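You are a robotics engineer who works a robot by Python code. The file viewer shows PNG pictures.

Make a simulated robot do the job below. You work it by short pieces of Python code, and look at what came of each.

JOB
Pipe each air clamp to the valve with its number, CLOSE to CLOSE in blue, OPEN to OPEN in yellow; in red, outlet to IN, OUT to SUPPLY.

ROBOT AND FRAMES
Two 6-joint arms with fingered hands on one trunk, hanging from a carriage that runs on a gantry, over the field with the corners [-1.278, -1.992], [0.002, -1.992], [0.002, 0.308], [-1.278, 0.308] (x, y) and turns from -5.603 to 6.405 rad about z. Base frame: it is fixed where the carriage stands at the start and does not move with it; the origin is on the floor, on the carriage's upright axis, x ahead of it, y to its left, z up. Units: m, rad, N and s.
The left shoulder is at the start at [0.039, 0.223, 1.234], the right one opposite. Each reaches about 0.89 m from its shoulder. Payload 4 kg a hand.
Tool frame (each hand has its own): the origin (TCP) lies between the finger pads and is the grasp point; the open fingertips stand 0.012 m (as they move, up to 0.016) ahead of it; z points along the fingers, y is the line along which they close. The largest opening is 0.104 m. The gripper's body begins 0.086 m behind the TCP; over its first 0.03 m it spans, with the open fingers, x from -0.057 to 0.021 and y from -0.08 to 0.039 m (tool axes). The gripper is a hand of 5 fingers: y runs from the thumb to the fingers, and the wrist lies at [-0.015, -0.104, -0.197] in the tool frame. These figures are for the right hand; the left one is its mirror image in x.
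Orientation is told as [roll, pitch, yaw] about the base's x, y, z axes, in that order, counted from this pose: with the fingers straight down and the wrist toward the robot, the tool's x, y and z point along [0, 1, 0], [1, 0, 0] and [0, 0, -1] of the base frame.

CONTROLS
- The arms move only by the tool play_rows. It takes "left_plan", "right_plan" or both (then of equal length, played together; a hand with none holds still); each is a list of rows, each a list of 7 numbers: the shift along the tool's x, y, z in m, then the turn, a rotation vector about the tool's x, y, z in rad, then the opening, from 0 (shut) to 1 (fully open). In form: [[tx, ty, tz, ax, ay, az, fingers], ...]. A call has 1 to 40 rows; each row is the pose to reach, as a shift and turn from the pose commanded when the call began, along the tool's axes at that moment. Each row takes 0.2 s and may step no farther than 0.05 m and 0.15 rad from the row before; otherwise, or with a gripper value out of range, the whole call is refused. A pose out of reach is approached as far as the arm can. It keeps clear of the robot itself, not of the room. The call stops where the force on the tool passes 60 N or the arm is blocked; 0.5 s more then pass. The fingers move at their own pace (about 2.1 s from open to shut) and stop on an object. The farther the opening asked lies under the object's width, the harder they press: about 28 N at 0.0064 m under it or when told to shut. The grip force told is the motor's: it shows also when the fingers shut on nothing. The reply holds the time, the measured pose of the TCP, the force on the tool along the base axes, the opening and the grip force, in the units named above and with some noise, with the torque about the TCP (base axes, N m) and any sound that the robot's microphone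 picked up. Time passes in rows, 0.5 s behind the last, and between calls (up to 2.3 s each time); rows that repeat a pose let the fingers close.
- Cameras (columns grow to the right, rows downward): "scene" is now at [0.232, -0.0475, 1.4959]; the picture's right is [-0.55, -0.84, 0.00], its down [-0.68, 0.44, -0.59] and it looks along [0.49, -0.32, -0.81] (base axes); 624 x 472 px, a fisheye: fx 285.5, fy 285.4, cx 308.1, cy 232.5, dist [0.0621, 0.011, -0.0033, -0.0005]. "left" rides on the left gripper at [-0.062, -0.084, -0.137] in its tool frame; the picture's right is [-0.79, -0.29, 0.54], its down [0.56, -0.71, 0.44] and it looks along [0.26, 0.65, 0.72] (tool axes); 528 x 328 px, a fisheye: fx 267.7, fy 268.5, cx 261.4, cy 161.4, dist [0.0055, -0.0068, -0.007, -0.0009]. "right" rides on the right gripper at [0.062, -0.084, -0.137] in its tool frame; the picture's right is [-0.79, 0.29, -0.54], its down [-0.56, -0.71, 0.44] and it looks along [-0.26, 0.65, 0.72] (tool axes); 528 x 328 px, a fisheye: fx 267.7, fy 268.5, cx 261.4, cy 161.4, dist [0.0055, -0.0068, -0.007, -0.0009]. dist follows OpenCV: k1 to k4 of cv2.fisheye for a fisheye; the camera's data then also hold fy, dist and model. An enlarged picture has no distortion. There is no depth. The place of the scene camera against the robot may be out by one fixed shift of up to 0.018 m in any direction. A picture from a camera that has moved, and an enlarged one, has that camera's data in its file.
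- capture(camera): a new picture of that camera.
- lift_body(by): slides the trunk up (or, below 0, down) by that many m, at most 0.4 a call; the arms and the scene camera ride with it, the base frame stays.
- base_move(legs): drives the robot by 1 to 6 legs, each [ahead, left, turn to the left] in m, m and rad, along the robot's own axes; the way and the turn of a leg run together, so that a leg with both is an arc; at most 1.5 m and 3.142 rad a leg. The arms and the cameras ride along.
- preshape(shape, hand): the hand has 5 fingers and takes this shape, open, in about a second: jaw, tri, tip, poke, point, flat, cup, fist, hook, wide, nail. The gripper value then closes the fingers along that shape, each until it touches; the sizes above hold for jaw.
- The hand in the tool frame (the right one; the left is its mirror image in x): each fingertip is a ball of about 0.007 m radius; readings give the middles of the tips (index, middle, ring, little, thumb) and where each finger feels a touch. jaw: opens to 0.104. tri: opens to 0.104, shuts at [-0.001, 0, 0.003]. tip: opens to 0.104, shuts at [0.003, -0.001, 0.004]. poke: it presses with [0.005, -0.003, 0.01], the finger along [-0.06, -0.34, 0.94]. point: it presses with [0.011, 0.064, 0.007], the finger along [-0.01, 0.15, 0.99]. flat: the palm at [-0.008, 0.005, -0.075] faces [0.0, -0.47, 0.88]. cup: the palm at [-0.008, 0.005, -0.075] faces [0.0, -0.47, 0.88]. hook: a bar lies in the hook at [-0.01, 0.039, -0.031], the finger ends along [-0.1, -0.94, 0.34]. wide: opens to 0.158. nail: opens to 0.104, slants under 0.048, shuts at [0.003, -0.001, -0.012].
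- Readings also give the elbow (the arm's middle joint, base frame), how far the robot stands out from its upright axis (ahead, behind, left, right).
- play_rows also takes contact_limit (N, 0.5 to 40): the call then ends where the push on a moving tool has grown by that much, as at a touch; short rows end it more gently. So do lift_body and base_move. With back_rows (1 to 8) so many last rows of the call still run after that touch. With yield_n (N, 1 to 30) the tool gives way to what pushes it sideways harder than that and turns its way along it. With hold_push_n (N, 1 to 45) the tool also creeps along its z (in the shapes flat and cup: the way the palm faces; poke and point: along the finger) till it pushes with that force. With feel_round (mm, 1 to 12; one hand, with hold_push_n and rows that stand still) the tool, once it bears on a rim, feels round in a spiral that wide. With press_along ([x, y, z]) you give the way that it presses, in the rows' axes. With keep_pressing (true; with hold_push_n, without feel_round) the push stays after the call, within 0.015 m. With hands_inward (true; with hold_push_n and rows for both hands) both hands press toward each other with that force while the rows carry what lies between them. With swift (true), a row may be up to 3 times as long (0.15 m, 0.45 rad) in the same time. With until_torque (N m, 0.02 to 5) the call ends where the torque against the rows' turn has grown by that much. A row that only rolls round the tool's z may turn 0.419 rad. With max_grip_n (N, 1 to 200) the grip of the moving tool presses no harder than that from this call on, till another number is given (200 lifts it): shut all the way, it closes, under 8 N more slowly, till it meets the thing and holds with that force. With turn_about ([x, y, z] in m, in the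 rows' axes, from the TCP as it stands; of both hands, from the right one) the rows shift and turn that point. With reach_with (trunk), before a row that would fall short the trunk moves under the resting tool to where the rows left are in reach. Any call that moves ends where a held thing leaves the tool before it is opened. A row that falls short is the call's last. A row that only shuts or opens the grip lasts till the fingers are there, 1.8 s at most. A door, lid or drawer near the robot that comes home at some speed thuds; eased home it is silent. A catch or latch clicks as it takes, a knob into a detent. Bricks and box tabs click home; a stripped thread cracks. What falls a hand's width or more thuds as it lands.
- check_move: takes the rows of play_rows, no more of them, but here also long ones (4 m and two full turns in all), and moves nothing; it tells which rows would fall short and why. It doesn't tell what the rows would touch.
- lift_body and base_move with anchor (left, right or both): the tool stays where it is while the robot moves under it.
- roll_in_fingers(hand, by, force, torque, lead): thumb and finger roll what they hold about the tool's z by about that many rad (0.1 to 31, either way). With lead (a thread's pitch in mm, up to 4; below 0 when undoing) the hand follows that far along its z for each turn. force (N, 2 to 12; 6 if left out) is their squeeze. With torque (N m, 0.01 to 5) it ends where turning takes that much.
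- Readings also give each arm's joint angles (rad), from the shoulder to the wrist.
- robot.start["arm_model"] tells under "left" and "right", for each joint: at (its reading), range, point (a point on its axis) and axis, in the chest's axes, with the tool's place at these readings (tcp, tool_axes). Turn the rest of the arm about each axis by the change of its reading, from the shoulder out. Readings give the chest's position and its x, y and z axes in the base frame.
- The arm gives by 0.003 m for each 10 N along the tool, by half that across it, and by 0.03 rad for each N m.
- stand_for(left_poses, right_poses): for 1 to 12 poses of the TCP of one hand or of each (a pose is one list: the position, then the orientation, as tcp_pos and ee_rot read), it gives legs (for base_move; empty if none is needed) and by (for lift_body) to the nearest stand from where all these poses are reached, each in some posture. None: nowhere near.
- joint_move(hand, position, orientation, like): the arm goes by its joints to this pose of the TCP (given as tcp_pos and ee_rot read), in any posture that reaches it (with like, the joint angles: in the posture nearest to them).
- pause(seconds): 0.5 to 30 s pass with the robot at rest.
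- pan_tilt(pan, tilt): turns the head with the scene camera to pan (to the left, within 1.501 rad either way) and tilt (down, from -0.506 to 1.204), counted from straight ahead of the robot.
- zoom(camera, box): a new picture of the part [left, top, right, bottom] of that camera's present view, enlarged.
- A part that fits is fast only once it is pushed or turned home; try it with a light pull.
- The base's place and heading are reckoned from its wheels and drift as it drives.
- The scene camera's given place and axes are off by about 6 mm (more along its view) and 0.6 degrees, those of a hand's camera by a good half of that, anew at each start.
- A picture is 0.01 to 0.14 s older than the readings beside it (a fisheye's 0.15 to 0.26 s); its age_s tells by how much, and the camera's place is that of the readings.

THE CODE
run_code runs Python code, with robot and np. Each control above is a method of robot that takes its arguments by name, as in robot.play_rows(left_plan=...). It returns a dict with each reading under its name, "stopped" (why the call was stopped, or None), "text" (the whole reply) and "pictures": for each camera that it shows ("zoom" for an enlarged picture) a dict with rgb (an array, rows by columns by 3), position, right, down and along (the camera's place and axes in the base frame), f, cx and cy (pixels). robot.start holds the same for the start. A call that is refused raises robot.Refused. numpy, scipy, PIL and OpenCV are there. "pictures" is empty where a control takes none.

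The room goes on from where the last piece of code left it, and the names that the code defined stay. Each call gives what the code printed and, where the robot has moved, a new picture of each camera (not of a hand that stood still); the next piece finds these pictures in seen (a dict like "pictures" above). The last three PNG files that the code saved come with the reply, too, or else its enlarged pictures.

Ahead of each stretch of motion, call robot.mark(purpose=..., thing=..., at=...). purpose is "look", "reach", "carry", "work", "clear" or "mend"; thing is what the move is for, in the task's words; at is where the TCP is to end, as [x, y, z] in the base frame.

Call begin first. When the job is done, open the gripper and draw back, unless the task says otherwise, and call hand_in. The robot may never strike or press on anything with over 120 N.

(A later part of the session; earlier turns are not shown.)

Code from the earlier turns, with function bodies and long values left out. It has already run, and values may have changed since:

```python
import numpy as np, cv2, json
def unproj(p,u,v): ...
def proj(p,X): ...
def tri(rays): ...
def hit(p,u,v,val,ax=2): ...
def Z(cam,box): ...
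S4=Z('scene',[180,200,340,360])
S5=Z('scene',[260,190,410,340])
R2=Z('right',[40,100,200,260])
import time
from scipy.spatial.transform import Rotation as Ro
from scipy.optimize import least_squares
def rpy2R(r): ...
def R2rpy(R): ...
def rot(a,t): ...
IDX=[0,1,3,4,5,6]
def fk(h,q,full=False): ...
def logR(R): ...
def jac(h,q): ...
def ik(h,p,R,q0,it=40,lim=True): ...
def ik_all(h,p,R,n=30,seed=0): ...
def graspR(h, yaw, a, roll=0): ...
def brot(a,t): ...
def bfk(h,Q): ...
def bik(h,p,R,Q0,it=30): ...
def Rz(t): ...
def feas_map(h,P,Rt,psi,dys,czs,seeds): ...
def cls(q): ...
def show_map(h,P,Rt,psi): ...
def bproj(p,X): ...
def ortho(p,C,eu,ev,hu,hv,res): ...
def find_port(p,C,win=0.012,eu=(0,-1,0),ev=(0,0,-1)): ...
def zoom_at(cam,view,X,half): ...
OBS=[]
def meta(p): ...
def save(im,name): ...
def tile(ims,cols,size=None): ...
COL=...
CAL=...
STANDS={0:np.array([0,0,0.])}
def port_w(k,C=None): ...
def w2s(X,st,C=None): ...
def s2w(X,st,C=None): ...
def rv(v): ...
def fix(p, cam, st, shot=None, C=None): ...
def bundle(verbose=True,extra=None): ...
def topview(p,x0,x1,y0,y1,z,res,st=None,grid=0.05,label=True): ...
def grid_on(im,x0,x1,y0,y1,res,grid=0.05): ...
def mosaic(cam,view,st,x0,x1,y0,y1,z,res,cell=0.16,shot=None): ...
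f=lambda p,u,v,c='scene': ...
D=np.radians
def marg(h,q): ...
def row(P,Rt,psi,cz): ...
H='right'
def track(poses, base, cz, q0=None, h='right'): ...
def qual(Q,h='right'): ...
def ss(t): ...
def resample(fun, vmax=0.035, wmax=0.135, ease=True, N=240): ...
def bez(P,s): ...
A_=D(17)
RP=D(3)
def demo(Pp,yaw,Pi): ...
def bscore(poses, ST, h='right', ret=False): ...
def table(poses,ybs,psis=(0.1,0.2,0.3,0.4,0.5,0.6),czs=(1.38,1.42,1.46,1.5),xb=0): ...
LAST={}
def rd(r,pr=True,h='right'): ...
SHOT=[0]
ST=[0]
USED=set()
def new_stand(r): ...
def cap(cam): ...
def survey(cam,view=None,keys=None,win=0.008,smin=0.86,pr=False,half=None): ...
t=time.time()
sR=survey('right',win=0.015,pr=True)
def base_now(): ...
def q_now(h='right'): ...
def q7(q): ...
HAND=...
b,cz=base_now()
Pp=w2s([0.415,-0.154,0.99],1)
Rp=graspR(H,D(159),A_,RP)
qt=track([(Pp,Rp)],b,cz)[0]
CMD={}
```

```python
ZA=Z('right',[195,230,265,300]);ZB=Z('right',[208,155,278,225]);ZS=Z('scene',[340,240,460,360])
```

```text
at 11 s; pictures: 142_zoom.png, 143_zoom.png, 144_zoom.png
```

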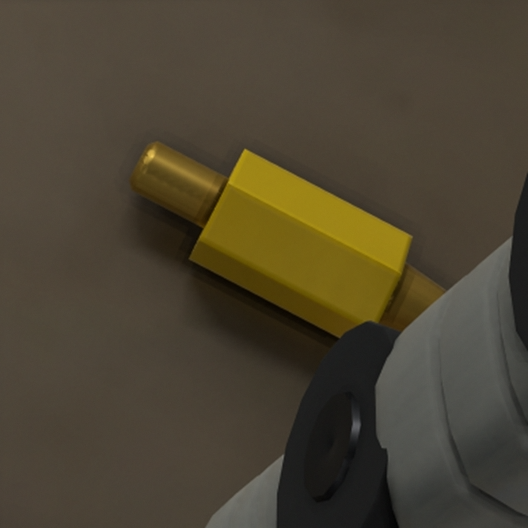

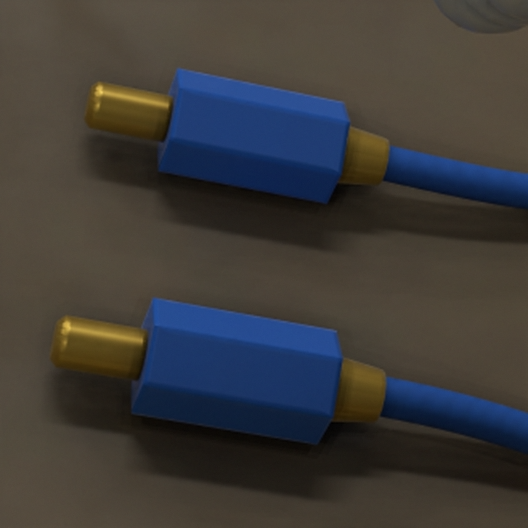

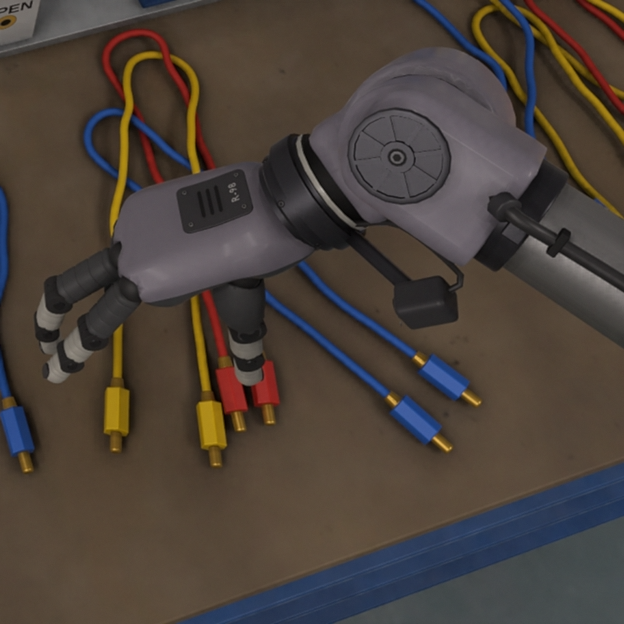

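```python
DIM=dict(rc=0.0092,L=0.030,sl=0.015,sr=0.004)
def plug_axes(yaw,pitch):
    d=np.array([np.cos(yaw)*np.cos(pitch),np.sin(yaw)*np.cos(pitch),np.sin(pitch)]);l=np.array([-np.sin(yaw),np.cos(yaw),0]);return d,l,np.cross(d,l)
def plug_samples(x,dim,p):
    # x: body centre, yaw, pitch, roll -> list of samples (axial, radial, angle, kind) on visible edges
    c=x[:3];d,l,u=plug_axes(x[3],x[4]);v=p['position']-c;L=dim['L'];rc=dim['rc'];S=[]
    ang=x[5]+np.arange(6)*np.pi/3;nf=[np.cos(a+np.pi/6)*u+np.sin(a+np.pi/6)*l for a in ang]
    vis=[n@v-rc*0.866>0 for n in nf];fv=v@d>L/2;bv=v@d<-L/2
    for i in range(6):
        if vis[i] or vis[i-1]:
            w=1 if vis[i]!=vis[i-1] else 0.4
            for t in np.linspace(-0.45,0.45,12):S.append((0,i,t,0,w))
        for e,ev in((0.5,fv),(-0.5,bv)):
            if vis[i] or ev:
                for t in(0.2,0.4,0.6,0.8):S.append((1,i,e,t,1 if vis[i]!=ev else 0.4))
    for sg in(-1,1):
        for t in np.linspace(0.25,0.85,9):S.append((2,sg,t,0,1.5))
    for t in np.linspace(-0.8,0.8,7):S.append((3,0,t,0,1.5))
    return np.array(S)
def plug_pts(x,dim,p,S):
    c=x[:3];d,l,u=plug_axes(x[3],x[4]);L=dim['L'];rc=dim['rc'];k=S[:,0];i=S[:,1]
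    V=lambda a:rc*(np.cos(a)[:,None]*u+np.sin(a)[:,None]*l)
    a=x[5]+i*np.pi/3;V0=V(a);V1=V(a+np.pi/3)
    P=c+S[:,2:3]*L*d+V0+(V1-V0)*S[:,3:4];T=np.where((k==0)[:,None],d,V1-V0)
    v=p['position']-(c+d*(L/2+dim['sl']/2));n=np.cross(d,v);n/=np.linalg.norm(n);m=np.cross(n,d)
    j=k==2;P[j]=c+d*(L/2+S[j,2:3]*dim['sl'])+S[j,1:2]*dim['sr']*n;T[j]=d
    j=k==3;sg=-1 if v@d>0 else 1;r=dim['sr']-0.0012;t=S[j,2:3]
    vv=v/np.linalg.norm(v);e=np.cross(n,vv);e*=np.sign(e@d)
    P[j]=c+d*(L/2+dim['sl']-0.0012)+r*(t*n+sg*np.sqrt(1-t*t)*m)+0.0012*e;T[j]=n-sg*t/np.sqrt(1-t*t)*m
    return P,T/np.linalg.norm(T,axis=1)[:,None]
def feat(p):
    if '_F' not in p:
        im=cv2.GaussianBlur(p['rgb'].astype(np.float32),(0,0),1.0)+6;s=im.sum(2)
        p['_F']=np.dstack([(im[...,0]-im[...,2])/s*3,(im[...,0]-im[...,1])/s*4,np.log(s)*0.5])
    return p['_F']
def fit_plug(views,x0,sig,dim=None,free=False,Ws=(0.002,0.0015,0.001,0.0007,0.0005),prior=None):
    dim=dict(dim or DIM);x=np.array(x0,float);keys=list(dim);dv=np.array([dim[k] for k in keys]);xp=np.array(x0,float)
    for W in Ws:
        M=[]
        for p in views:
            S=plug_samples(x,dim,p);P,T=plug_pts(x,dim,p,S);uv=bproj(p,P);t=bproj(p,P+T*1e-3)-uv;n=np.c_[-t[:,1],t[:,0]];n/=np.linalg.norm(n,axis=1)[:,None]+1e-12
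            sc=np.linalg.norm(bproj(p,x[:3]+p['right']*1e-3)-bproj(p,x[:3]))*1e3;w=max(W*sc,2.0);o=np.linspace(-w-1.5,w+1.5,41)
            m=(uv[:,None]+o[None,:,None]*n[:,None]).astype(np.float32);F=cv2.remap(feat(p),m[...,0],m[...,1],cv2.INTER_LINEAR,borderMode=cv2.BORDER_REPLICATE)
            g=np.linalg.norm(np.gradient(F,o,axis=1),axis=2);gw=g*np.exp(-0.5*(o/w)**2);j=np.clip(gw.argmax(1),1,39);ar=np.arange(len(j))
            for _ in range(4):
                j=np.clip(j+(g[ar,j+1]>g[ar,j]).astype(int)-(g[ar,j-1]>g[ar,j]).astype(int),1,39)
            a,b,c=g[ar,j-1],g[ar,j],g[ar,j+1];off=o[j]+np.clip(0.5*(a-c)/np.minimum(a-2*b+c,-1e-9),-1,1)*(o[1]-o[0])
            wt=S[:,4]*np.clip((b-0.012)/0.05,0,1)*(np.abs(off)<w+0.5)
            Hh,Ww=p['rgb'].shape[:2];wt*=(uv[:,0]>3)&(uv[:,0]<Ww-3)&(uv[:,1]>3)&(uv[:,1]<Hh-3)
            M.append((p,S,uv+off[:,None]*n,n,np.sqrt(wt),sc))
        def res(y):
            xx=y[:6];dd=dict(zip(keys,y[6:])) if free else dim;r=[]
            for p,S,q,n,wt,sc in M:
                e=((bproj(p,plug_pts(xx,dd,p,S)[0])-q)*n).sum(1);s=max(0.7,W*sc*0.2)
                r.append(wt*np.sign(e)*np.sqrt(np.log1p((e/s)**2))*s/1.5)
            r.append((xx-xp)/sig)
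            if prior is not None:r.append(prior(xx))
            if free:r.append((y[6:]-dv)/0.002)
            return np.concatenate(r)
        y0=np.r_[x,[dim[k] for k in keys]] if free else x
        f=least_squares(res,y0,x_scale=np.r_[1e-3,1e-3,1e-3,.03,.03,.1,[1e-3]*4][:len(y0)],max_nfev=15);x=f.x[:6]
        if free:dim=dict(zip(keys,f.x[6:]))
    inl=[float(np.mean((np.abs(((bproj(p,plug_pts(x,dim,p,S)[0])-q)*n).sum(1))<1.6)&(wt>0.3))) for p,S,q,n,wt,sc in M]
    return x,dim,inl
def overlay(p,x,dim=None,size=330,half=0.034,extra=()):
    dim=dim or DIM;S=plug_samples(x,dim,p);P,_=plug_pts(x,dim,p,S);d=plug_axes(x[3],x[4])[0];c=bproj(p,x[:3]+d*0.006)
    h=np.linalg.norm(bproj(p,x[:3]+p['right']*1e-3)-bproj(p,x[:3]))*1e3*half;k=size/(2*h)
    im=cv2.warpAffine(p['rgb'],np.array([[k,0,size/2-k*c[0]],[0,k,size/2-k*c[1]]]),(size,size),flags=cv2.INTER_LINEAR);im=np.clip(im*1.4,0,255).astype(np.uint8)
    for q in (bproj(p,P)-c)*k+size/2:cv2.circle(im,(int(q[0]*4),int(q[1]*4)),4,(0,255,0),-1,cv2.LINE_AA,2)
    for X in extra:
        q=(bproj(p,X)-c)*k+size/2;cv2.drawMarker(im,(int(q[0]),int(q[1])),(255,0,255),cv2.MARKER_CROSS,9,1)
    return im
za=fix(ZA,'right',1);zb=fix(ZB,'right',1);vs=cap('scene')
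zs=fix(zoom_at('scene',fix(vs,'scene',1),[0.42,-0.1,0.887],40),'scene',1)
print([hit(za,*uv,0.89) for uv in((140,165),(300,247))],[hit(zb,*uv,0.89) for uv in((54,340),(238,370),(86,103),(253,135))])
ims=[]
for v,tip,cen in((za,(140,165),(300,247)),(zb,(54,340),(238,370)),(zb,(86,103),(253,135))):
    c=hit(v,*cen,0.89);t_=hit(v,*tip,0.89)-c
    best=None
    for ro in(0,0.5):
        x,dm,inl=fit_plug([v,zs],np.r_[c,np.arctan2(t_[1],t_[0]),0,ro],np.r_[.005,.005,.005,.2,.03,1],free=True,Ws=(0.003,0.003,0.002,0.0015,0.001,0.0007,0.0005))
        print(x,{k:round(a*1000,2) for k,a in dm.items()},inl)
        if best is None or sum(inl)>sum(best[2]):best=(x,dm,inl)
    ims+=[overlay(v,*best[:2]),overlay(zs,*best[:2])]
save(tile(ims[::2]+ims[1::2],3),'fit.png')
```

```text
[array([ 0.3959, -0.144 ,  0.89  ]), array([ 0.4197, -0.155 ,  0.89  ])] [array([ 0.4002, -0.0845,  0.89  ]), array([ 0.4273, -0.0864,  0.89  ]), array([ 0.4034, -0.0411,  0.89  ]), array([ 0.4305, -0.043 ,  0.89  ])]
[ 0.4193 -0.1558  0.8925  2.6996 -0.0093  0.0155] {'rc': np.float64(8.54), 'L': np.float64(27.81), 'sl': np.float64(16.7), 'sr': np.float64(3.73)} [0.8348623853211009, 0.8348623853211009]
[ 0.4193 -0.1556  0.8925  2.7073 -0.0053  0.4424] {'rc': np.float64(9.3), 'L': np.float64(27.7), 'sl': np.float64(16.72), 'sr': np.float64(3.71)} [0.6513761467889908, 0.6330275229357798]
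[ 0.4269 -0.0865  0.8898  3.0494 -0.0089  0.0097] {'rc': np.float64(8.61), 'L': np.float64(27.97), 'sl': np.float64(12.76), 'sr': np.float64(3.73)} [0.9357798165137615, 0.7431192660550459]
[ 0.4266 -0.0873  0.8908  3.0218 -0.0439  0.5222] {'rc': np.float64(9.65), 'L': np.float64(27.9), 'sl': np.float64(12.72), 'sr': np.float64(3.73)} [0.7889908256880734, 0.5871559633027523]
[ 0.4305 -0.0428  0.8894  3.0512 -0.0082 -0.0596] {'rc': np.float64(8.67), 'L': np.float64(27.97), 'sl': np.float64(15.77), 'sr': np.float64(3.69)} [0.7706422018348624, 0.8073394495412844]
[ 0.4304 -0.043   0.8898  3.0412 -0.0232  0.7847] {'rc': np.float64(9.23), 'L': np.float64(27.9), 'sl': np.float64(12.76), 'sr': np.float64(3.69)} [0.6605504587155964, 0.7155963302752294]
at 11 s; pictures: fit.png
```

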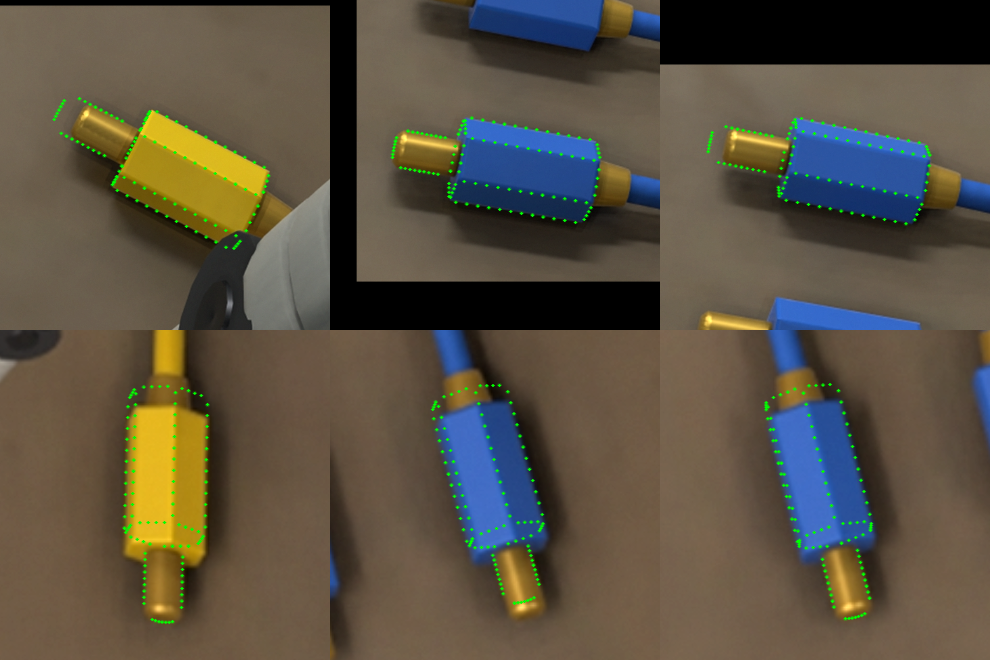

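```python
DIM=dict(rc=0.00866,L=0.028,sl=0.013,sr=0.00375)
TIE={};TOBS=[];CAL['zt']=0.89
def bundle(verbose=True,fixed=False):
    AO=OBS+TOBS
    sts=sorted({o['stand'] for o in AO}-{0});shots=sorted({(o['cam'],o['shot']) for o in AO});tk=sorted({o['k'] for o in TOBS})
    for s in sts: CAL['stand'].setdefault(s,np.zeros(3))
    for s in shots: CAL['shot'].setdefault(s,np.zeros(6))
    names=list(COL)+tk;G={}
    for o in AO: G.setdefault((o['cam'],o['shot'],o['stand']),[]).append(o)
    GG=[]
    for key,l in G.items():
        p=l[0]['p']
        Dd=np.array([[(o['uv'][0]-o['p']['cx'])/o['p']['f'],(o['uv'][1]-o['p']['cy'])/o['p']['f'],1] for o in l]);Dd/=np.linalg.norm(Dd,axis=1)[:,None]
        GG.append((key,p,Dd,np.array([names.index(o['k']) for o in l])))
    col=np.array([COL[k] for k in COL]);up=np.array([k[-1]=='C' for k in COL])
    x0=np.r_[CAL['rack'],CAL['ys'],CAL['scene'],CAL['right'],CAL['left'],CAL['shift'],CAL['zt'],np.ravel([CAL['stand'][s] for s in sts]),np.ravel([CAL['shot'][s] for s in shots]),np.ravel([TIE[k] for k in tk])]
    def un(x):
        C=dict(rack=x[:4],ys=x[4:16],scene=x[16:22],right=x[22:28],left=x[28:34],shift=x[34:37],zt=x[37],stand=dict(CAL['stand']),shot={});i=38
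        for s in sts:C['stand'][s]=x[i:i+3];i+=3
        for s in shots:C['shot'][s]=x[i:i+6];i+=6
        return C,x[i:].reshape(-1,3)
    def res(x,only=False):
        C,T=un(x);r=[];X0,th,zl,dz=C['rack'];y=C['ys'][col];PW=np.vstack([np.c_[X0-np.tan(th)*(y+0.5),y,zl+dz*up],T])
        for (cam,shot,st),p,Dd,ix in GG:
            q=fix(p,cam,st,shot,C);X=w2s(PW[ix],st,C)-q['position']
            c=X@np.c_[q['right'],q['down'],q['along']];n=np.linalg.norm(c,axis=1)[:,None]
            r.append(((c/n-Dd)/np.hypot(0.0002,0.0001/n)).ravel())
        if only:return r
        r+= [C['scene']/np.r_[.004,.004,.006,.007,.007,.007],C['right']/np.r_[[.0025]*3,[.004]*3],C['left']/np.r_[[.0025]*3,[.004]*3],C['shift']/0.009,[th/0.05,(dz-0.05)/0.0001,(C['ys'][2]-C['ys'][6]-0.2)/0.0002,(C['zt']-0.89)/0.02],(T[:,2]-C['zt'])/0.0003]
        r+=[C['stand'][s]/np.r_[.02,.02,.02] for s in sts]+[C['shot'][s]/np.r_[[.0005]*3,[.001]*3] for s in shots]
        return np.concatenate(r)
    f=least_squares(res,x0,x_scale=0.001,loss='soft_l1',f_scale=3,max_nfev=12)
    C,T=un(f.x);CAL.update(C);TIE.update(dict(zip(tk,T)))
    if verbose:
        sd=np.sqrt(np.diag(np.linalg.pinv(f.jac.T@f.jac)))
        print('rack',C['rack'],'sd',sd[:4],'zt',round(C['zt'],4),round(sd[37],4));print('ys',C['ys'])
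        for k,i in (('scene',16),('right',22),('shift',34)):print(k,C[k],'sd',sd[i:i+len(C[k])])
        print('stand',C['stand'][ST[0]]);print('rms',[(g[0][0][0],g[0][1],round(float(np.sqrt(np.mean(r**2))),2),round(float(np.abs(C['shot'][g[0][:2]]/np.r_[[.0005]*3,[.001]*3]).max()),1)) for g,r in zip(GG,res(f.x,True))])
def colmask(im,col):
    im=im.astype(np.float32)+4;R,G,B=im[...,0],im[...,1],im[...,2];s=R+G+B
    if col=='b':return np.clip(((B-R)/s-0.08)/0.1,0,1)
    if col=='r':return np.clip(((R-G)/s-0.22)/0.1,0,1)
    if col=='y':return np.clip(((G-B)/s-0.2)/0.08,0,1)
    return np.clip(((G-B)/s-0.13)/0.06,0,1)
def coarse(p,c,yaw,col,win=0.008,dyaw=0.3):
    res=0.0005;hw=win+0.03;im=ortho(p,c,[1,0,0],[0,1,0],hw,hw,res);m=colmask(im,col);br=colmask(im,'brass')
    n=int(0.03/res);yy,xx=np.mgrid[-n:n+1,-n:n+1]*res;best=(-9,)
    for a in yaw+np.arange(-dyaw,dyaw+1e-6,0.05):
        s=xx*np.cos(a)+yy*np.sin(a);t=np.abs(-xx*np.sin(a)+yy*np.cos(a))
        body=(np.abs(s)<0.014)&(t<0.008);ends=(np.abs(s)>0.015)&(np.abs(s)<0.022)&(t>0.0048)&(t<0.008);side=(np.abs(s)<0.014)&(t>0.009)&(t<0.012)
        stem=(s>0.016)&(s<0.026)&(t<0.0033)
        K=(body/body.sum()-0.5*ends/ends.sum()-0.4*side/side.sum()).astype(np.float32)
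        sc=cv2.matchTemplate(m,K,cv2.TM_CCORR)+0.4*cv2.matchTemplate(br,(stem/stem.sum()).astype(np.float32),cv2.TM_CCORR)
        j,i=np.unravel_index(sc.argmax(),sc.shape)
        if sc[j,i]>best[0]:best=(sc[j,i],np.asarray(c)+[(i+n)*res-hw,(j+n)*res-hw,0],a)
    return best
def lying(p,c,yaw,col,win=0.008,dyaw=0.3,sz=0.0002,sp=0.02):
    s,c,a=coarse(p,c,yaw,col,win,dyaw)
    x,_,inl=fit_plug([p],np.r_[c,a,0,0],np.r_[.003,.003,sz,.1,sp,0.1]);return x,inl[0],s
PL={'BAL':([0.43,-0.043],175,'b'),'BAR':([0.427,-0.086],175,'b'),'YAL':([0.419,-0.156],155,'y'),'YAR':([0.391,-0.213],165,'y'),'BBL':([0.353,-0.347],205,'b'),'BBR':([0.373,-0.382],210,'b')}
SHOT[0]+=1;shR=SHOT[0];SHOT[0]+=1;shS=SHOT[0];ims=[]
zs2=zoom_at('scene',fix(vs,'scene',1),[0.38,-0.29,0.887],40);zs1=zoom_at('scene',fix(vs,'scene',1),[0.42,-0.1,0.887],40)
for z,cam,st,sh,ks in ((ZA,'right',1,shR,['YAL']),(ZB,'right',1,shR,['BAL','BAR']),(zs1,'scene',1,1,['BAL','BAR','YAL']),(zs2,'scene',1,1,['YAR','BBL','BBR']),(S4,'scene',0,0,['BAL','BAR','YAL','YAR']),(S5,'scene',0,0,['BBL','BBR']),(R2,'right',0,0,list(PL))):
    p=fix(z,cam,st,sh)
    for k in ks:
        c,yw,col=PL[k];x,inl,s=lying(p,w2s(np.r_[c,0.89],st),D(yw),col);print(cam,sh,k,x,round(inl,2),round(s,2))
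        TIE.setdefault(k,np.r_[c,0.89]);TOBS.append(dict(cam=cam,k=k,stand=st,p=meta(z),uv=bproj(p,x[:3]),shot=sh if not(cam=='scene' and st==1) else shS));ims.append(overlay(p,x,size=150))
save(tile(ims,7),'fit.png')
sS=survey('scene',vs,keys=['c2C','c2O','c1O','v2O','SUP','c3O','AIR'])
for o in TOBS:
    if o['shot']==shS:o['shot']=sS[0]
bundle();print(TIE)
```

```text
right 4 YAL [ 0.4199 -0.155   0.8899  2.6998 -0.0088  0.0198] 0.95 1.37
right 4 BAL [ 0.4305 -0.0432  0.8899  3.0495 -0.0109 -0.0657] 0.81 1.19
right 4 BAR [ 0.4269 -0.0866  0.8899  3.0474 -0.0117  0.0068] 0.91 1.27
scene 1 BAL [ 0.4272 -0.0418  0.89    3.0531 -0.0022 -0.0108] 0.9 1.36
scene 1 BAR [ 0.4236 -0.0857  0.89    3.0531 -0.     -0.0147] 0.87 1.36
scene 1 YAL [ 0.4164 -0.1544  0.89    2.7037  0.0001  0.0284] 0.94 1.34
scene 1 YAR [ 0.3895 -0.2111  0.89    2.8103 -0.001   0.0459] 0.94 1.34
scene 1 BBL [ 0.3528 -0.3443  0.89    3.5677  0.0037 -0.003 ] 1.0 1.29
scene 1 BBR [ 0.3723 -0.3783  0.89    3.6521  0.005  -0.0267] 0.95 1.27
scene 0 BAL [ 0.4274 -0.0414  0.89    3.0558 -0.0011 -0.0468] 0.91 1.31
scene 0 BAR [ 0.4236 -0.0851  0.89    3.0609 -0.0004  0.0192] 0.92 1.32
scene 0 YAL [ 0.4164 -0.1539  0.89    2.7028 -0.0007  0.1164] 0.94 1.32
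scene 0 YAR [ 0.3896 -0.2104  0.89    2.8182 -0.0011  0.0495] 0.89 1.32
scene 0 BBL [ 0.3523 -0.3437  0.89    3.5724  0.0024 -0.0063] 1.0 1.27
scene 0 BBR [ 0.3718 -0.3776  0.89    3.6599 -0.0021 -0.0255] 1.0 1.25
right 0 BAL [ 0.4273 -0.0419  0.89    3.057  -0.0004 -0.0189] 0.85 1.19
right 0 BAR [ 0.4234 -0.0856  0.89    3.0673  0.0001  0.0191] 0.81 1.23
right 0 YAL [ 0.4156 -0.1548  0.89    2.6766 -0.0024 -0.0386] 0.95 1.25
right 0 YAR [ 0.3891 -0.2111  0.89    2.8144 -0.0027 -0.0134] 0.96 1.28
right 0 BBL [ 0.3527 -0.344   0.89    3.5624 -0.0039  0.0043] 0.88 1.32
right 0 BBR [ 0.372  -0.3777  0.89    3.6414 -0.0037 -0.0068] 0.88 1.3
rack [0.7123 0.0015 0.9254 0.05  ] sd [0.0014 0.0034 0.0021 0.0001] zt 0.8886 0.0021
ys [-0.0504 -0.1805 -0.3356 -0.3856 -0.4356 -0.4857 -0.5356 -0.6908 -0.8209 -0.9019 -0.9499 -1.036 ]
scene [ 0.0006  0.0004 -0.0023  0.0064  0.0104 -0.0047] sd [0.0037 0.0037 0.0051 0.0014 0.0021 0.0027]
right [-0.003  -0.0033  0.0002  0.0021 -0.     -0.0026] sd [0.0014 0.0018 0.0013 0.0021 0.0018 0.0024]
shift [-0.006  -0.      0.0029] sd [0.0043 0.004  0.0049]
stand [-0.     -0.0014  0.0013]
rms [('s', 0, 0.3, 0.8), ('r', 0, 0.51, 0.8), ('l', 0, 0.48, 0.2), ('s', 1, 0.09, 0.4), ('r', 2, 0.18, 0.8), ('s', 6, 0.19, 0.4), ('r', 4, 0.28, 0.4)]
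{'YAL': array([ 0.4179, -0.1514,  0.8884]), 'BAL': array([ 0.4288, -0.0386,  0.8887]), 'BAR': array([ 0.4251, -0.0824,  0.8887]), 'YAR': array([ 0.3911, -0.208 ,  0.8885]), 'BBL': array([ 0.3543, -0.3413,  0.8887]), 'BBR': array([ 0.3737, -0.3752,  0.8888])}
at 11 s; pictures: fit.png
```

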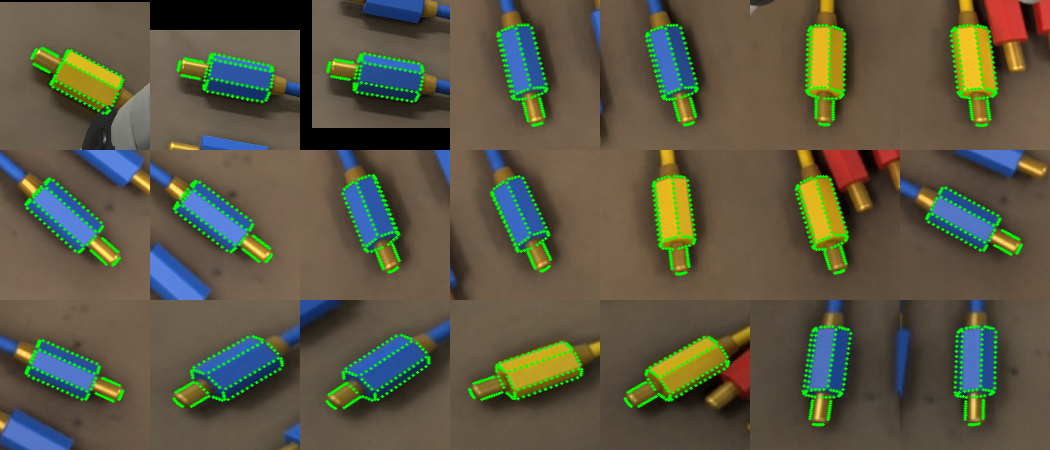

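```python
def to_rows(poses,op):
    p0,Rc=CMD['p'],CMD['R'];rows=[];prev=np.zeros(3)
    op=np.broadcast_to(op,(len(poses),))
    for (p,R),o in zip(poses,op):
        v=Ro.from_matrix(Rc.T@R).as_rotvec();n=np.linalg.norm(v)
        if n>1:
            v2=v-2*np.pi*v/n
            if np.linalg.norm(v2-prev)<np.linalg.norm(v-prev):v=v2
        prev=v;rows.append([float(a) for a in np.r_[Rc.T@(p-p0),v,o]])
    return rows
def meas(r=None):
    r=r or LAST;return np.array(r['right_tcp_pos']),rpy2R(r['right_ee_rot'])
OP=[1.0]
def play(poses,op=None,pr=True,**kw):
    op=OP[0] if op is None else op
    rows=to_rows(poses,op);r=rd(robot.play_rows(right_plan=rows,**kw),pr);OP[0]=rows[-1][6]
    p,R=meas(r)
    if r['stopped'] is None and not any(k in kw for k in('hold_push_n','yield_n')):
        CMD['p'],CMD['R']=poses[-1][0].copy(),poses[-1][1].copy()
        if pr:print('   off aim mm',np.round((p-CMD['p'])*1000,1),'mrad',np.round(logR(R@CMD['R'].T)*1000,1))
    else:CMD['p'],CMD['R']=p,R
    for k,v in r.get('pictures',{}).items():PIC[k]=v
    return r
PIC={}
def check(poses,op=None):
    r=robot.check_move(right_plan=to_rows(poses,OP[0] if op is None else op));return r['text']
def slerp(Ra,Rb,s):return Ra@rv(logR(Ra.T@Rb)*s)
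def line(p,R=None,vmax=0.03,wmax=0.12,ease=True,p0=None,Ra=None):
    p0=CMD['p'] if p0 is None else p0;Ra=CMD['R'] if Ra is None else Ra;R=Ra if R is None else R;p=np.asarray(p,float)
    return resample(lambda s:(p0+(p-p0)*s,slerp(Ra,R,s)),vmax,wmax,ease,N=20)
A_=D(16);RP=D(5);RI=D(-12);BACK=0.0025;UP=0.0058
def grasp_pose(x,up=None,back=None):
    d=plug_axes(x[3],0)[0];return x[:3]-d*(BACK if back is None else back)+[0,0,UP if up is None else up],graspR(H,x[3],A_,RP)
xY,inl,s=lying(fix(ZA,'right',1,shR),w2s(TIE['YAL'],1),2.7,'y');print(xY,inl)
G,RG=grasp_pose(xY)
poses=line(G+[0,0,0.02],RG,vmax=0.016);print(len(poses),check(poses,0.27))
r=play(poses,0.27);print(r['text'])
```

```text
[ 0.4181 -0.1522  0.8885  2.7043  0.0079  0.0076] 0.908256880733945
7 every row is in reach
right fingertips at the last pose, as now bent (base frame): [[0.435, -0.096, 0.92], [0.453, -0.103, 0.913], [0.452, -0.18, 0.959], [0.466, -0.19, 0.961], [0.395, -0.207, 0.907]]
t 13.0 stop None | tcp [ 0.4209 -0.1526  0.915 ] rot [ 0.276 -0.086  1.135] F [-0.4, 0.2, 0.2] w 0.0269 g 0.1 q [-0.199  0.649  1.667  1.389 -1.166 -0.918] cz 1.4684
    right joints allow a turn about the tool's z of [2.967, -1.047]
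   off aim mm [0.5 0.6 0.7] mrad [-2.5 -2.4  1.2]
time: 13.0
left_tcp_pos: [0.4452, 0.6516, 1.3892]
left_ee_rot: [0.0, 0.0, 0.282]
left_ft_force: [-0.4, 0.3, 0.4]
left_torque: [-0.02, -0.01, 0.02]
left_width: 0.1037
left_grip_force: 0.0
left_shape: jaw
left_fingertips: [[-0.0106, 0.0573, 0.0025], [0.0099, 0.0586, 0.0045], [0.0316, 0.0593, -0.0004], [0.055, 0.0549, -0.0179], [-0.0005, -0.0594, 0.0024]]
left_joint angles: [0.986, 0.461, 0.0, 1.662, 0.476, -1.993, 0.044]
left_elbow: [0.1907, 0.5257, 1.3248]
right_tcp_pos: [0.4209, -0.1526, 0.915]
right_ee_rot: [0.276, -0.086, 1.135]
right_ft_force: [-0.4, 0.2, 0.2]
right_torque: [-0.01, 0.06, 0.01]
right_width: 0.0269
right_grip_force: 0.1
right_shape: tri
right_fingertips: [[0.0064, 0.0197, 0.0039], [-0.01, 0.0186, 0.0028], [-0.0259, -0.0071, -0.0558], [-0.0429, -0.0097, -0.0638], [0.0008, -0.0193, 0.0021]]
right_joint angles: [-0.199, 0.649, 0.0, 1.667, 1.389, -1.166, -0.918]
right_elbow: [0.131, -0.3309, 1.194]
right joints allow a turn about the tool's z of: [2.967, -1.047]
trunk travel left (down, up): [-0.642, 0.158]
robot x, y, heading: [-0.0041, 0.0777, 0.282]
stands out: [0.669, 0.094, 0.487, 0.532]
chest position: [-0.0061, 0.0811, 1.4684]
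chest axes: [[0.9603, 0.2789, 0.0], [-0.2789, 0.9603, -0.0001], [0.0, 0.0001, 1.0]]
head pan, tilt: [-0.578, 0.944]
at 13 s; pictures: scene, right
```

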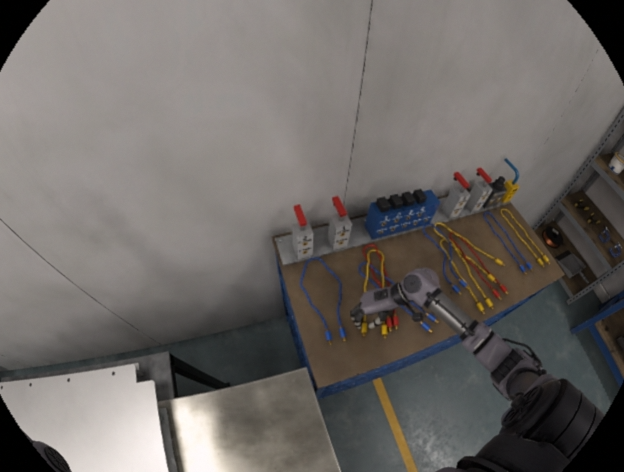

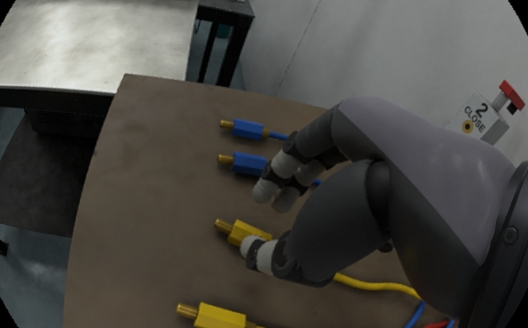

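```python
def tips(r=None):
    r=r or LAST;p,R=meas(r);return p+np.array(r['right_fingertips'])@R.T
def drawballs(p,Ps,rad=0.007):
    im=np.clip(p['rgb']*1.4,0,255).astype(np.uint8)
    for X in Ps:
        c=bproj(p,X);rr=p['f']*rad/((X-p['position'])@p['along']);cv2.circle(im,(int(c[0]),int(c[1])),int(rr),(255,0,255),1,cv2.LINE_AA)
    return im
vr=cap('right');z=fix(Z('right',[205,165,315,275]),'right',1)
x,_,inl=fit_plug([z],xY,np.r_[.003,.003,.0002,.1,.02,.1]);print(x,inl,x[:3]-xY[:3])
zs=fix(zoom_at('scene',fix(cap('scene'),'scene',1),xY[:3],30),'scene',1)
T=tips()[[0,1,4]];print(T)
save(np.hstack([drawballs(z,T),cv2.resize(drawballs(zs,T),(528,528)),overlay(z,x,size=528)]),'fit.png')
```

```text
[ 0.4198 -0.1535  0.8884  2.6774 -0.0075 -0.0058] [0.7064220183486238] [ 0.0016 -0.0013 -0.    ]
[[ 0.4227 -0.1316  0.9147]
 [ 0.4369 -0.1391  0.9112]
 [ 0.4116 -0.1693  0.9115]]
at 13 s; pictures: fit.png
```

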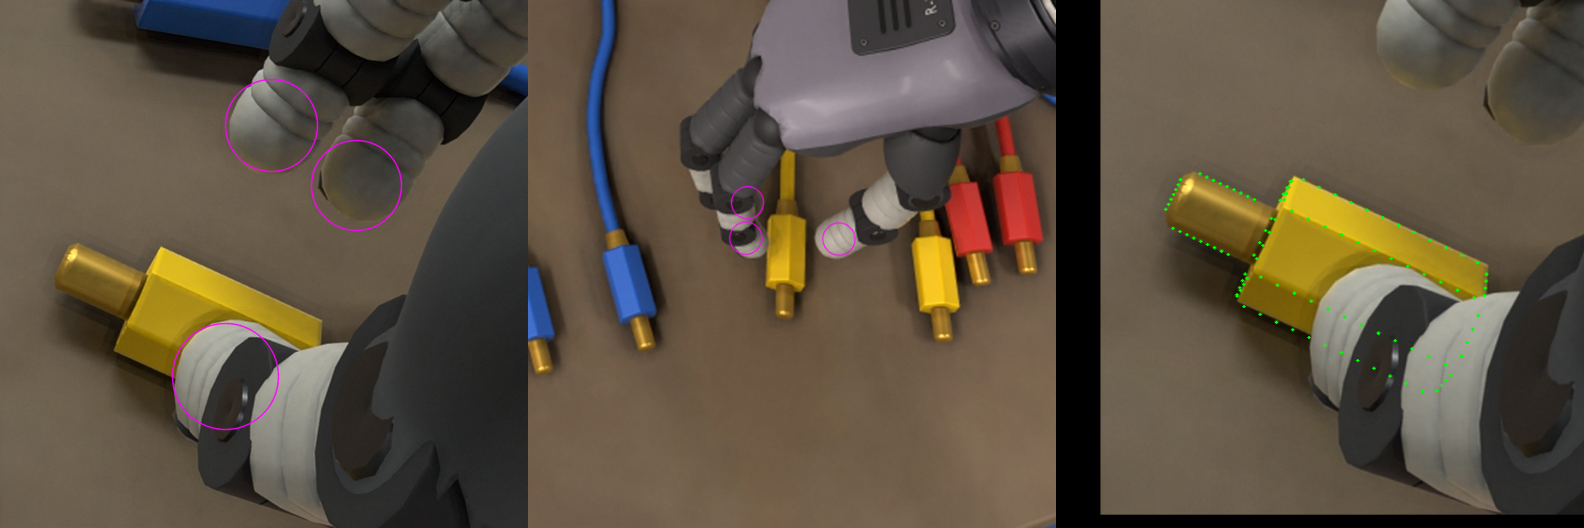

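```python
p,R=meas();print('cam in tool',R.T@(vr['position']-p),R.T@np.c_[vr['right'],vr['down'],vr['along']])
for r_,v_ in ((robot.start,robot.start['pictures']['right']),):
    p_,R_=meas(r_);print('cam in tool',R_.T@(v_['position']-p_))
xm=(x+xY)/2;G,RG=grasp_pose(xm);print(G)
poses=line(G+[0,0,0.005],RG,vmax=0.005,ease=False)+[(G+[0,0,0.005-0.001*i],RG) for i in range(1,10)]
r=play(poses,0.27,contact_limit=2.5);print(tips()[[0,1,4]]);print([l for l in r['text'].split('\n') if not l.startswith('left')])
```

```text
cam in tool [ 0.0603 -0.0836 -0.1353] [[-0.7885 -0.5593 -0.2564]
 [ 0.2905 -0.7059  0.646 ]
 [-0.5422  0.4348  0.719 ]]
cam in tool [ 0.0616 -0.0836 -0.1354]
[ 0.4212 -0.1539  0.8942]
t 15.8 stop stopped in row 11 (right hand): the force on the tool changed by as much as was asked; the commanded pose now lies on the row's line, as far along as the tool got | tcp [ 0.4215 -0.1535  0.8954] rot [ 0.275 -0.084  1.12 ] F [0.1, 0.0, 1.9] w 0.0273 g 0.1 q [-0.176  0.609  1.595  1.37  -1.159 -0.967] cz 1.4684
    right_touch [None, None, None, None, [-0.005, -0.0243, 0.0116]]
    right joints allow a turn about the tool's z of [2.967, -1.222]
    stopped in row 11 (right hand) the force on the tool changed by as much as was asked; the commanded pose now lies on the row's line, as far along as the tool got
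[[ 0.4236 -0.1313  0.8952]
 [ 0.4379 -0.1377  0.8906]
 [ 0.4117 -0.1721  0.8914]]
['time: 15.8', 'right_tcp_pos: [0.4215, -0.1535, 0.8954]', 'right_ee_rot: [0.275, -0.084, 1.12]', 'right_ft_force: [0.1, 0.0, 1.9]', 'right_torque: [-0.06, 0.01, -0.02]', 'right_width: 0.0273', 'right_grip_force: 0.1', 'right_shape: tri', 'right_fingertips: [[0.0069, 0.0208, 0.004], [-0.0094, 0.0209, 0.0042], [-0.0266, -0.0073, -0.0542], [-0.0425, -0.01, -0.0617], [0.0001, -0.0213, 0.0023]]', 'right_touch: [-, -, -, -, [-0.005, -0.0243, 0.0116]]', 'right_joint angles: [-0.176, 0.609, 0.0, 1.595, 1.37, -1.159, -0.967]', 'right_elbow: [0.1296, -0.319, 1.1892]', "right joints allow a turn about the tool's z of: [2.967, -1.222]", 'trunk travel left (down, up): [-0.643, 0.157]', 'robot x, y, heading: [-0.0041, 0.0778, 0.282]', 'stands out: [0.669, 0.094, 0.487, 0.534]', 'chest position: [-0.006, 0.0811, 1.4684]', 'chest axes: [[0.9603, 0.2789, 0.0001], [-0.2789, 0.9603, -0.0001], [-0.0001, 0.0001, 1.0]]', 'head pan, tilt: [-0.578, 0.944]', "stopped in row 11 (right hand): the force on the tool changed by as much as was asked; the commanded pose now lies on the row's line, as far along as the tool got"]
at 16 s; pictures: scene, right
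```

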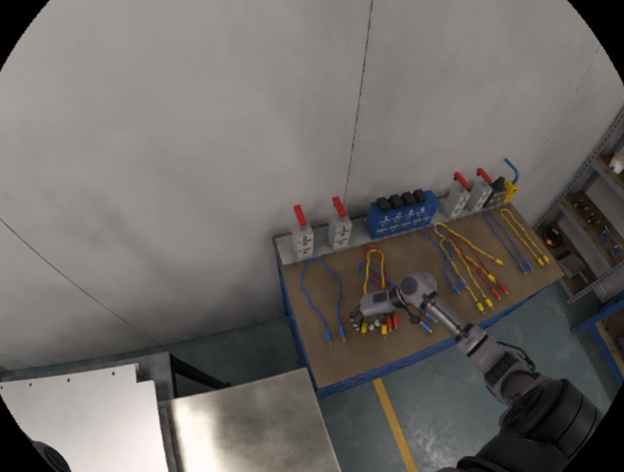

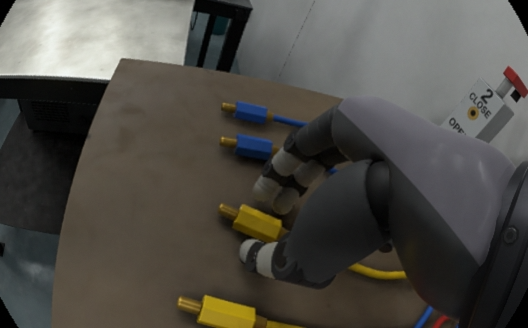

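```python
def touch(r=None):
    r=r or LAST;print('   tips',np.array(r['right_fingertips'])[[0,1,4]].tolist(),'touch',r.get('right_touch'))
def rd(r,pr=True,h='right'):
    LAST.clear();LAST.update(r)
    if pr:
        print('t',r['time'],'stop',r['stopped'],'| tcp',np.array(r[h+'_tcp_pos']),'F',r[h+'_ft_force'],'w',r[h+'_width'],'g',r[h+'_grip_force'],'q',np.round(np.array(r[h+'_joint angles'])[IDX],2),'cz',r['chest position'][2])
        for l in r['text'].split('\n'):
            if l.split(':')[0] not in robot.start and not l.startswith(('right joints allow','left joints allow','stopped in')):print('   ',l)
    return r
Pc=np.r_[G[:2],CMD['p'][2]+0.0005];CMD['p']=np.r_[G[:2],CMD['p'][2]];CMD['R']=RG
r=play([(Pc,RG)]*4,0.0);touch()
z=fix(Z('right',[205,165,315,275]),'right',1)
x,_,inl=fit_plug([z],xm,np.r_[.003,.003,.0005,.1,.05,.1]);print(x,inl,x[:3]-xm[:3])
save(np.hstack([drawballs(z,tips()[[0,1,4]]),overlay(z,x,size=528)]),'fit.png')
```

```text
t 17.7 stop None | tcp [ 0.421  -0.1535  0.8956] F [0.2, 0.0, 2.8] w 0.011 g 5.5 q [-0.18  0.61  1.6   1.37 -1.16 -0.97] cz 1.4684
    left_mean force: [-0.05, 0.27, -0.04]
    right_mean force: [-0.04, 0.15, 1.58]
    right_touch: [[0.0061, 0.0047, 0.0066], [-0.0114, 0.0068, 0.0062], -, -, [-0.0006, -0.0092, 0.0064]]
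   off aim mm [-0.2  0.4 -0.3] mrad [-2.6 -2.4  0.6]
   tips [[0.0063, 0.0105, 0.002], [-0.0103, 0.0127, 0.0035], [0.0006, -0.0128, 0.0028]] touch [[0.0061, 0.0047, 0.0066], [-0.0114, 0.0068, 0.0062], None, None, [-0.0006, -0.0092, 0.0064]]
[ 0.4185 -0.1532  0.8884  2.6414 -0.0265 -0.0256] [0.6146788990825688] [-0.0004 -0.0004 -0.    ]
at 18 s; pictures: scene, right, fit.png
```

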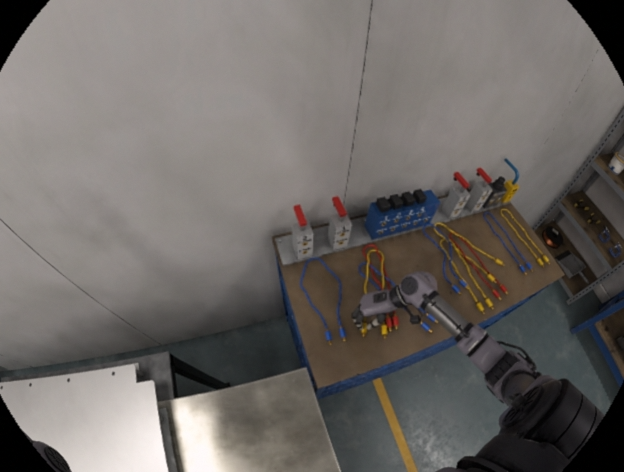

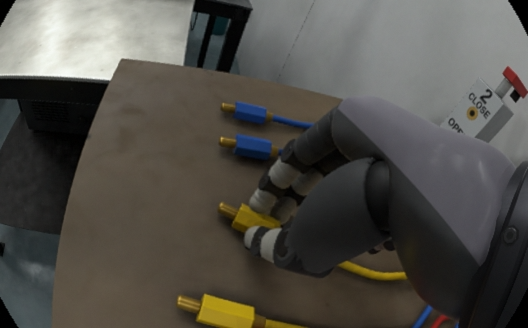

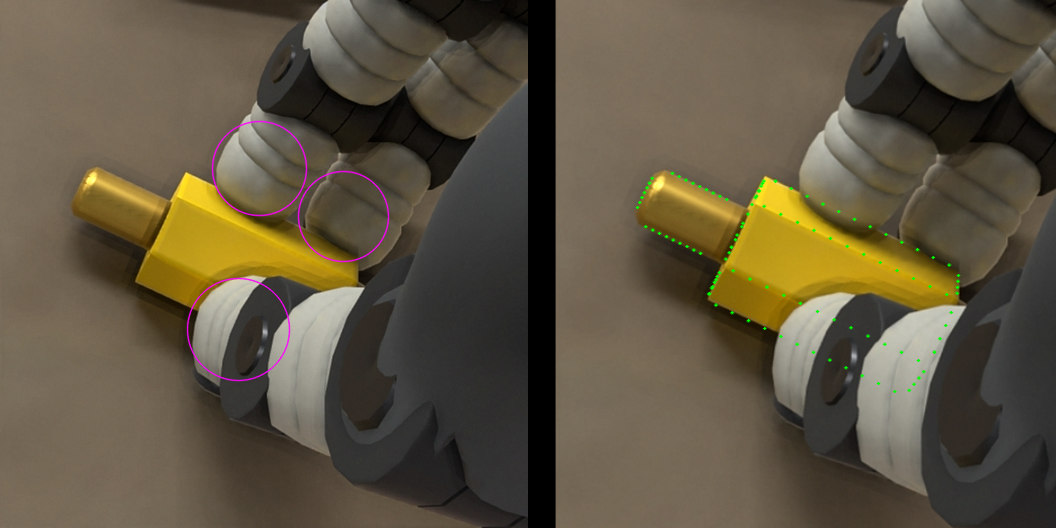

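```python
def in_tool(x,p,R):
    d,l,u=plug_axes(x[3],x[4]);return R.T@(x[:3]-p),R.T@d
def port_s(k):
    st=ST[0];return w2s(port_w(k),st),CAL['stand'][st][2]+CAL['rack'][1]
def align(Rn,dt,yaw):
    # least turn of Rn that brings the plug's axis (tool frame) level along yaw
    a=Rn@dt;b=np.array([np.cos(yaw),np.sin(yaw),0]);v=np.cross(a,b);n=np.linalg.norm(v)
    return Rn if n<1e-9 else rot(v/n,np.arctan2(n,a@b))@Rn
TIPL=0.014+0.013
def ins_pose(k,ct,dt,gap,roll=None):
    X,yw=port_s(k);R=align(graspR(H,yw,A_,RI if roll is None else roll),dt,yw);d=R@dt
    return X-d*(gap+TIPL)-R@ct,R
def carry_path(p0,R0_,yaw0,pre,Rpre,lift=0.12,back=0.12,rise=0.04,roll=None,via=()):
    roll=RI if roll is None else roll
    E0=logR(graspR(H,yaw0,A_,RP).T@R0_);E1=logR(graspR(H,0,A_,roll).T@Rpre)
    def f(s):
        t=ss(s*1.08-0.06);return bez([p0,p0+[0,0,lift],*via,pre+[-back,0,rise],pre],s),graspR(H,yaw0*(1-t),A_,RP+(roll-RP)*t)@rv(E0*(1-t)+E1*t)
    return resample(f,0.035,0.135)
ct,dt=in_tool(x,CMD['p'],CMD['R']);print(ct,dt)
robot.mark(purpose='carry',thing='yellow plug to clamp 2 OPEN',at=ins_pose('c2O',ct,dt,-0.013)[0].tolist())
p0=CMD['p'].copy()
r=play([(p0+[0,0,h],RG) for h in(0.003,0.009,0.017)],0.0);touch()
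z=fix(Z('right',[205,165,315,275]),'right',1)
x1,_,inl=fit_plug([z],x+[0,0,0.017,0,0,0],np.r_[.001,.001,.002,.05,.1,.1]);print(x1,inl,in_tool(x1,CMD['p'],CMD['R']))
save(overlay(z,x1,size=528),'fit.png')
pre,Rpre=ins_pose('c2O',ct,dt,0.02);poses=carry_path(CMD['p'],CMD['R'],xm[3],pre,Rpre,lift=0.09)
b,cz=base_now();print(len(poses),qual(track(poses,b,cz,q_now())),check(poses))
```

```text
[ 0.0006 -0.0012  0.0079] [0.9513 0.0469 0.3047]
t 19.0 stop stopped in row 3 (right hand): the held thing left the tool; the commanded pose is now the measured one | tcp [ 0.4207 -0.1549  0.9103] F [-0.4, 0.6, -0.3] w 0.0001 g 4.4 q [-0.2   0.65  1.66  1.39 -1.15 -0.92] cz 1.4684
   tips [[0.0054, 0.0068, 0.0029], [-0.01, 0.006, 0.0044], [-0.0002, -0.0078, 0.0039]] touch None
[ 0.4173 -0.1536  0.9053  2.6805  0.0021 -0.0598] [0.3119266055045872] (array([ 0.0021, -0.0008,  0.0058]), array([0.9628, 0.0084, 0.2702]))
23 (np.float64(0.3), 0.19) every row is in reach
right fingertips at the last pose, as now bent (base frame): [[0.669, -0.058, 0.929], [0.654, -0.057, 0.924], [0.62, -0.057, 0.976], [0.602, -0.055, 0.979], [0.662, -0.044, 0.931]]
at 19 s; pictures: scene, right, fit.png
```

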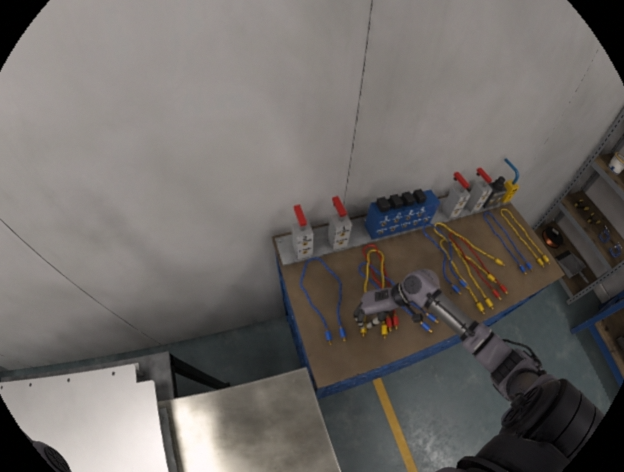

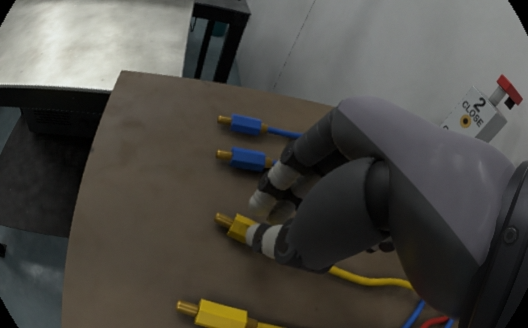

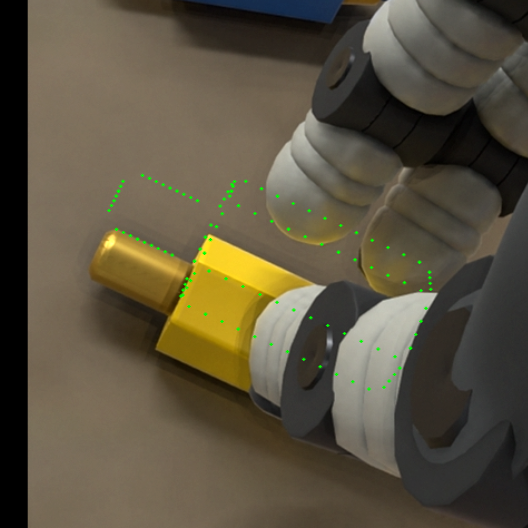

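```python
robot.mark(purpose='mend',thing='yellow plug, grip it anew with the nails',at=[0.421,-0.154,0.885])
A_=D(12);RP=D(0)
RG=graspR(H,xm[3],A_,RP)
r=play(line(CMD['p']+[0,0,0.018],RG,vmax=0.012),0.2,pr=False)
r=rd(robot.preshape(shape='nail',hand='right'));print(r['right_fingertips'])
r=play(line(CMD['p']+[0,0,-0.012],RG,vmax=0.002,ease=False),0.27);print(r['right_fingertips'])
z=fix(Z('right',[205,150,335,280]),'right',1)
zs=fix(zoom_at('scene',fix(cap('scene'),'scene',1),xY[:3]+[0,0,0.03],30),'scene',1)
T=tips()[[0,4]];print(T)
x,inl,s=lying(z,xm[:3],xm[3],'y');print(x,inl,s)
save(np.hstack([drawballs(z,T),cv2.resize(drawballs(zs,T),(528,528)),overlay(z,x,size=528)]),'fit.png')
```

```text
t 20.9 stop None | tcp [ 0.42   -0.1543  0.9286] F [0.4, -0.4, -0.5] w 0.1016 g 0.0 q [-0.24  0.65  1.8   1.22 -1.16 -0.78] cz 1.4684
[[0.0096, 0.0532, 0.0044], [-0.0101, -0.0038, -0.0432], [-0.026, -0.0067, -0.0549], [-0.0424, -0.0099, -0.0625], [0.0011, -0.0577, 0.0017]]
t 22.8 stop None | tcp [ 0.4207 -0.1549  0.917 ] F [-0.3, 0.2, 0.1] w 0.0308 g 0.0 q [-0.23  0.62  1.76  1.21 -1.17 -0.81] cz 1.4684
   off aim mm [0.  0.  0.7] mrad [-3.8 -0.9  0.9]
[[0.0081, 0.0201, -0.012], [-0.0098, -0.0041, -0.0475], [-0.026, -0.0067, -0.0549], [-0.0424, -0.0099, -0.0625], [0.0013, -0.0235, -0.0134]]
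[[ 0.4245 -0.1344  0.9303]
 [ 0.4118 -0.1767  0.9305]]
[ 0.419  -0.1524  0.8884  2.6703 -0.0093 -0.0844] 0.6697247706422018 1.1866813
at 23 s; pictures: scene, right, fit.png
```

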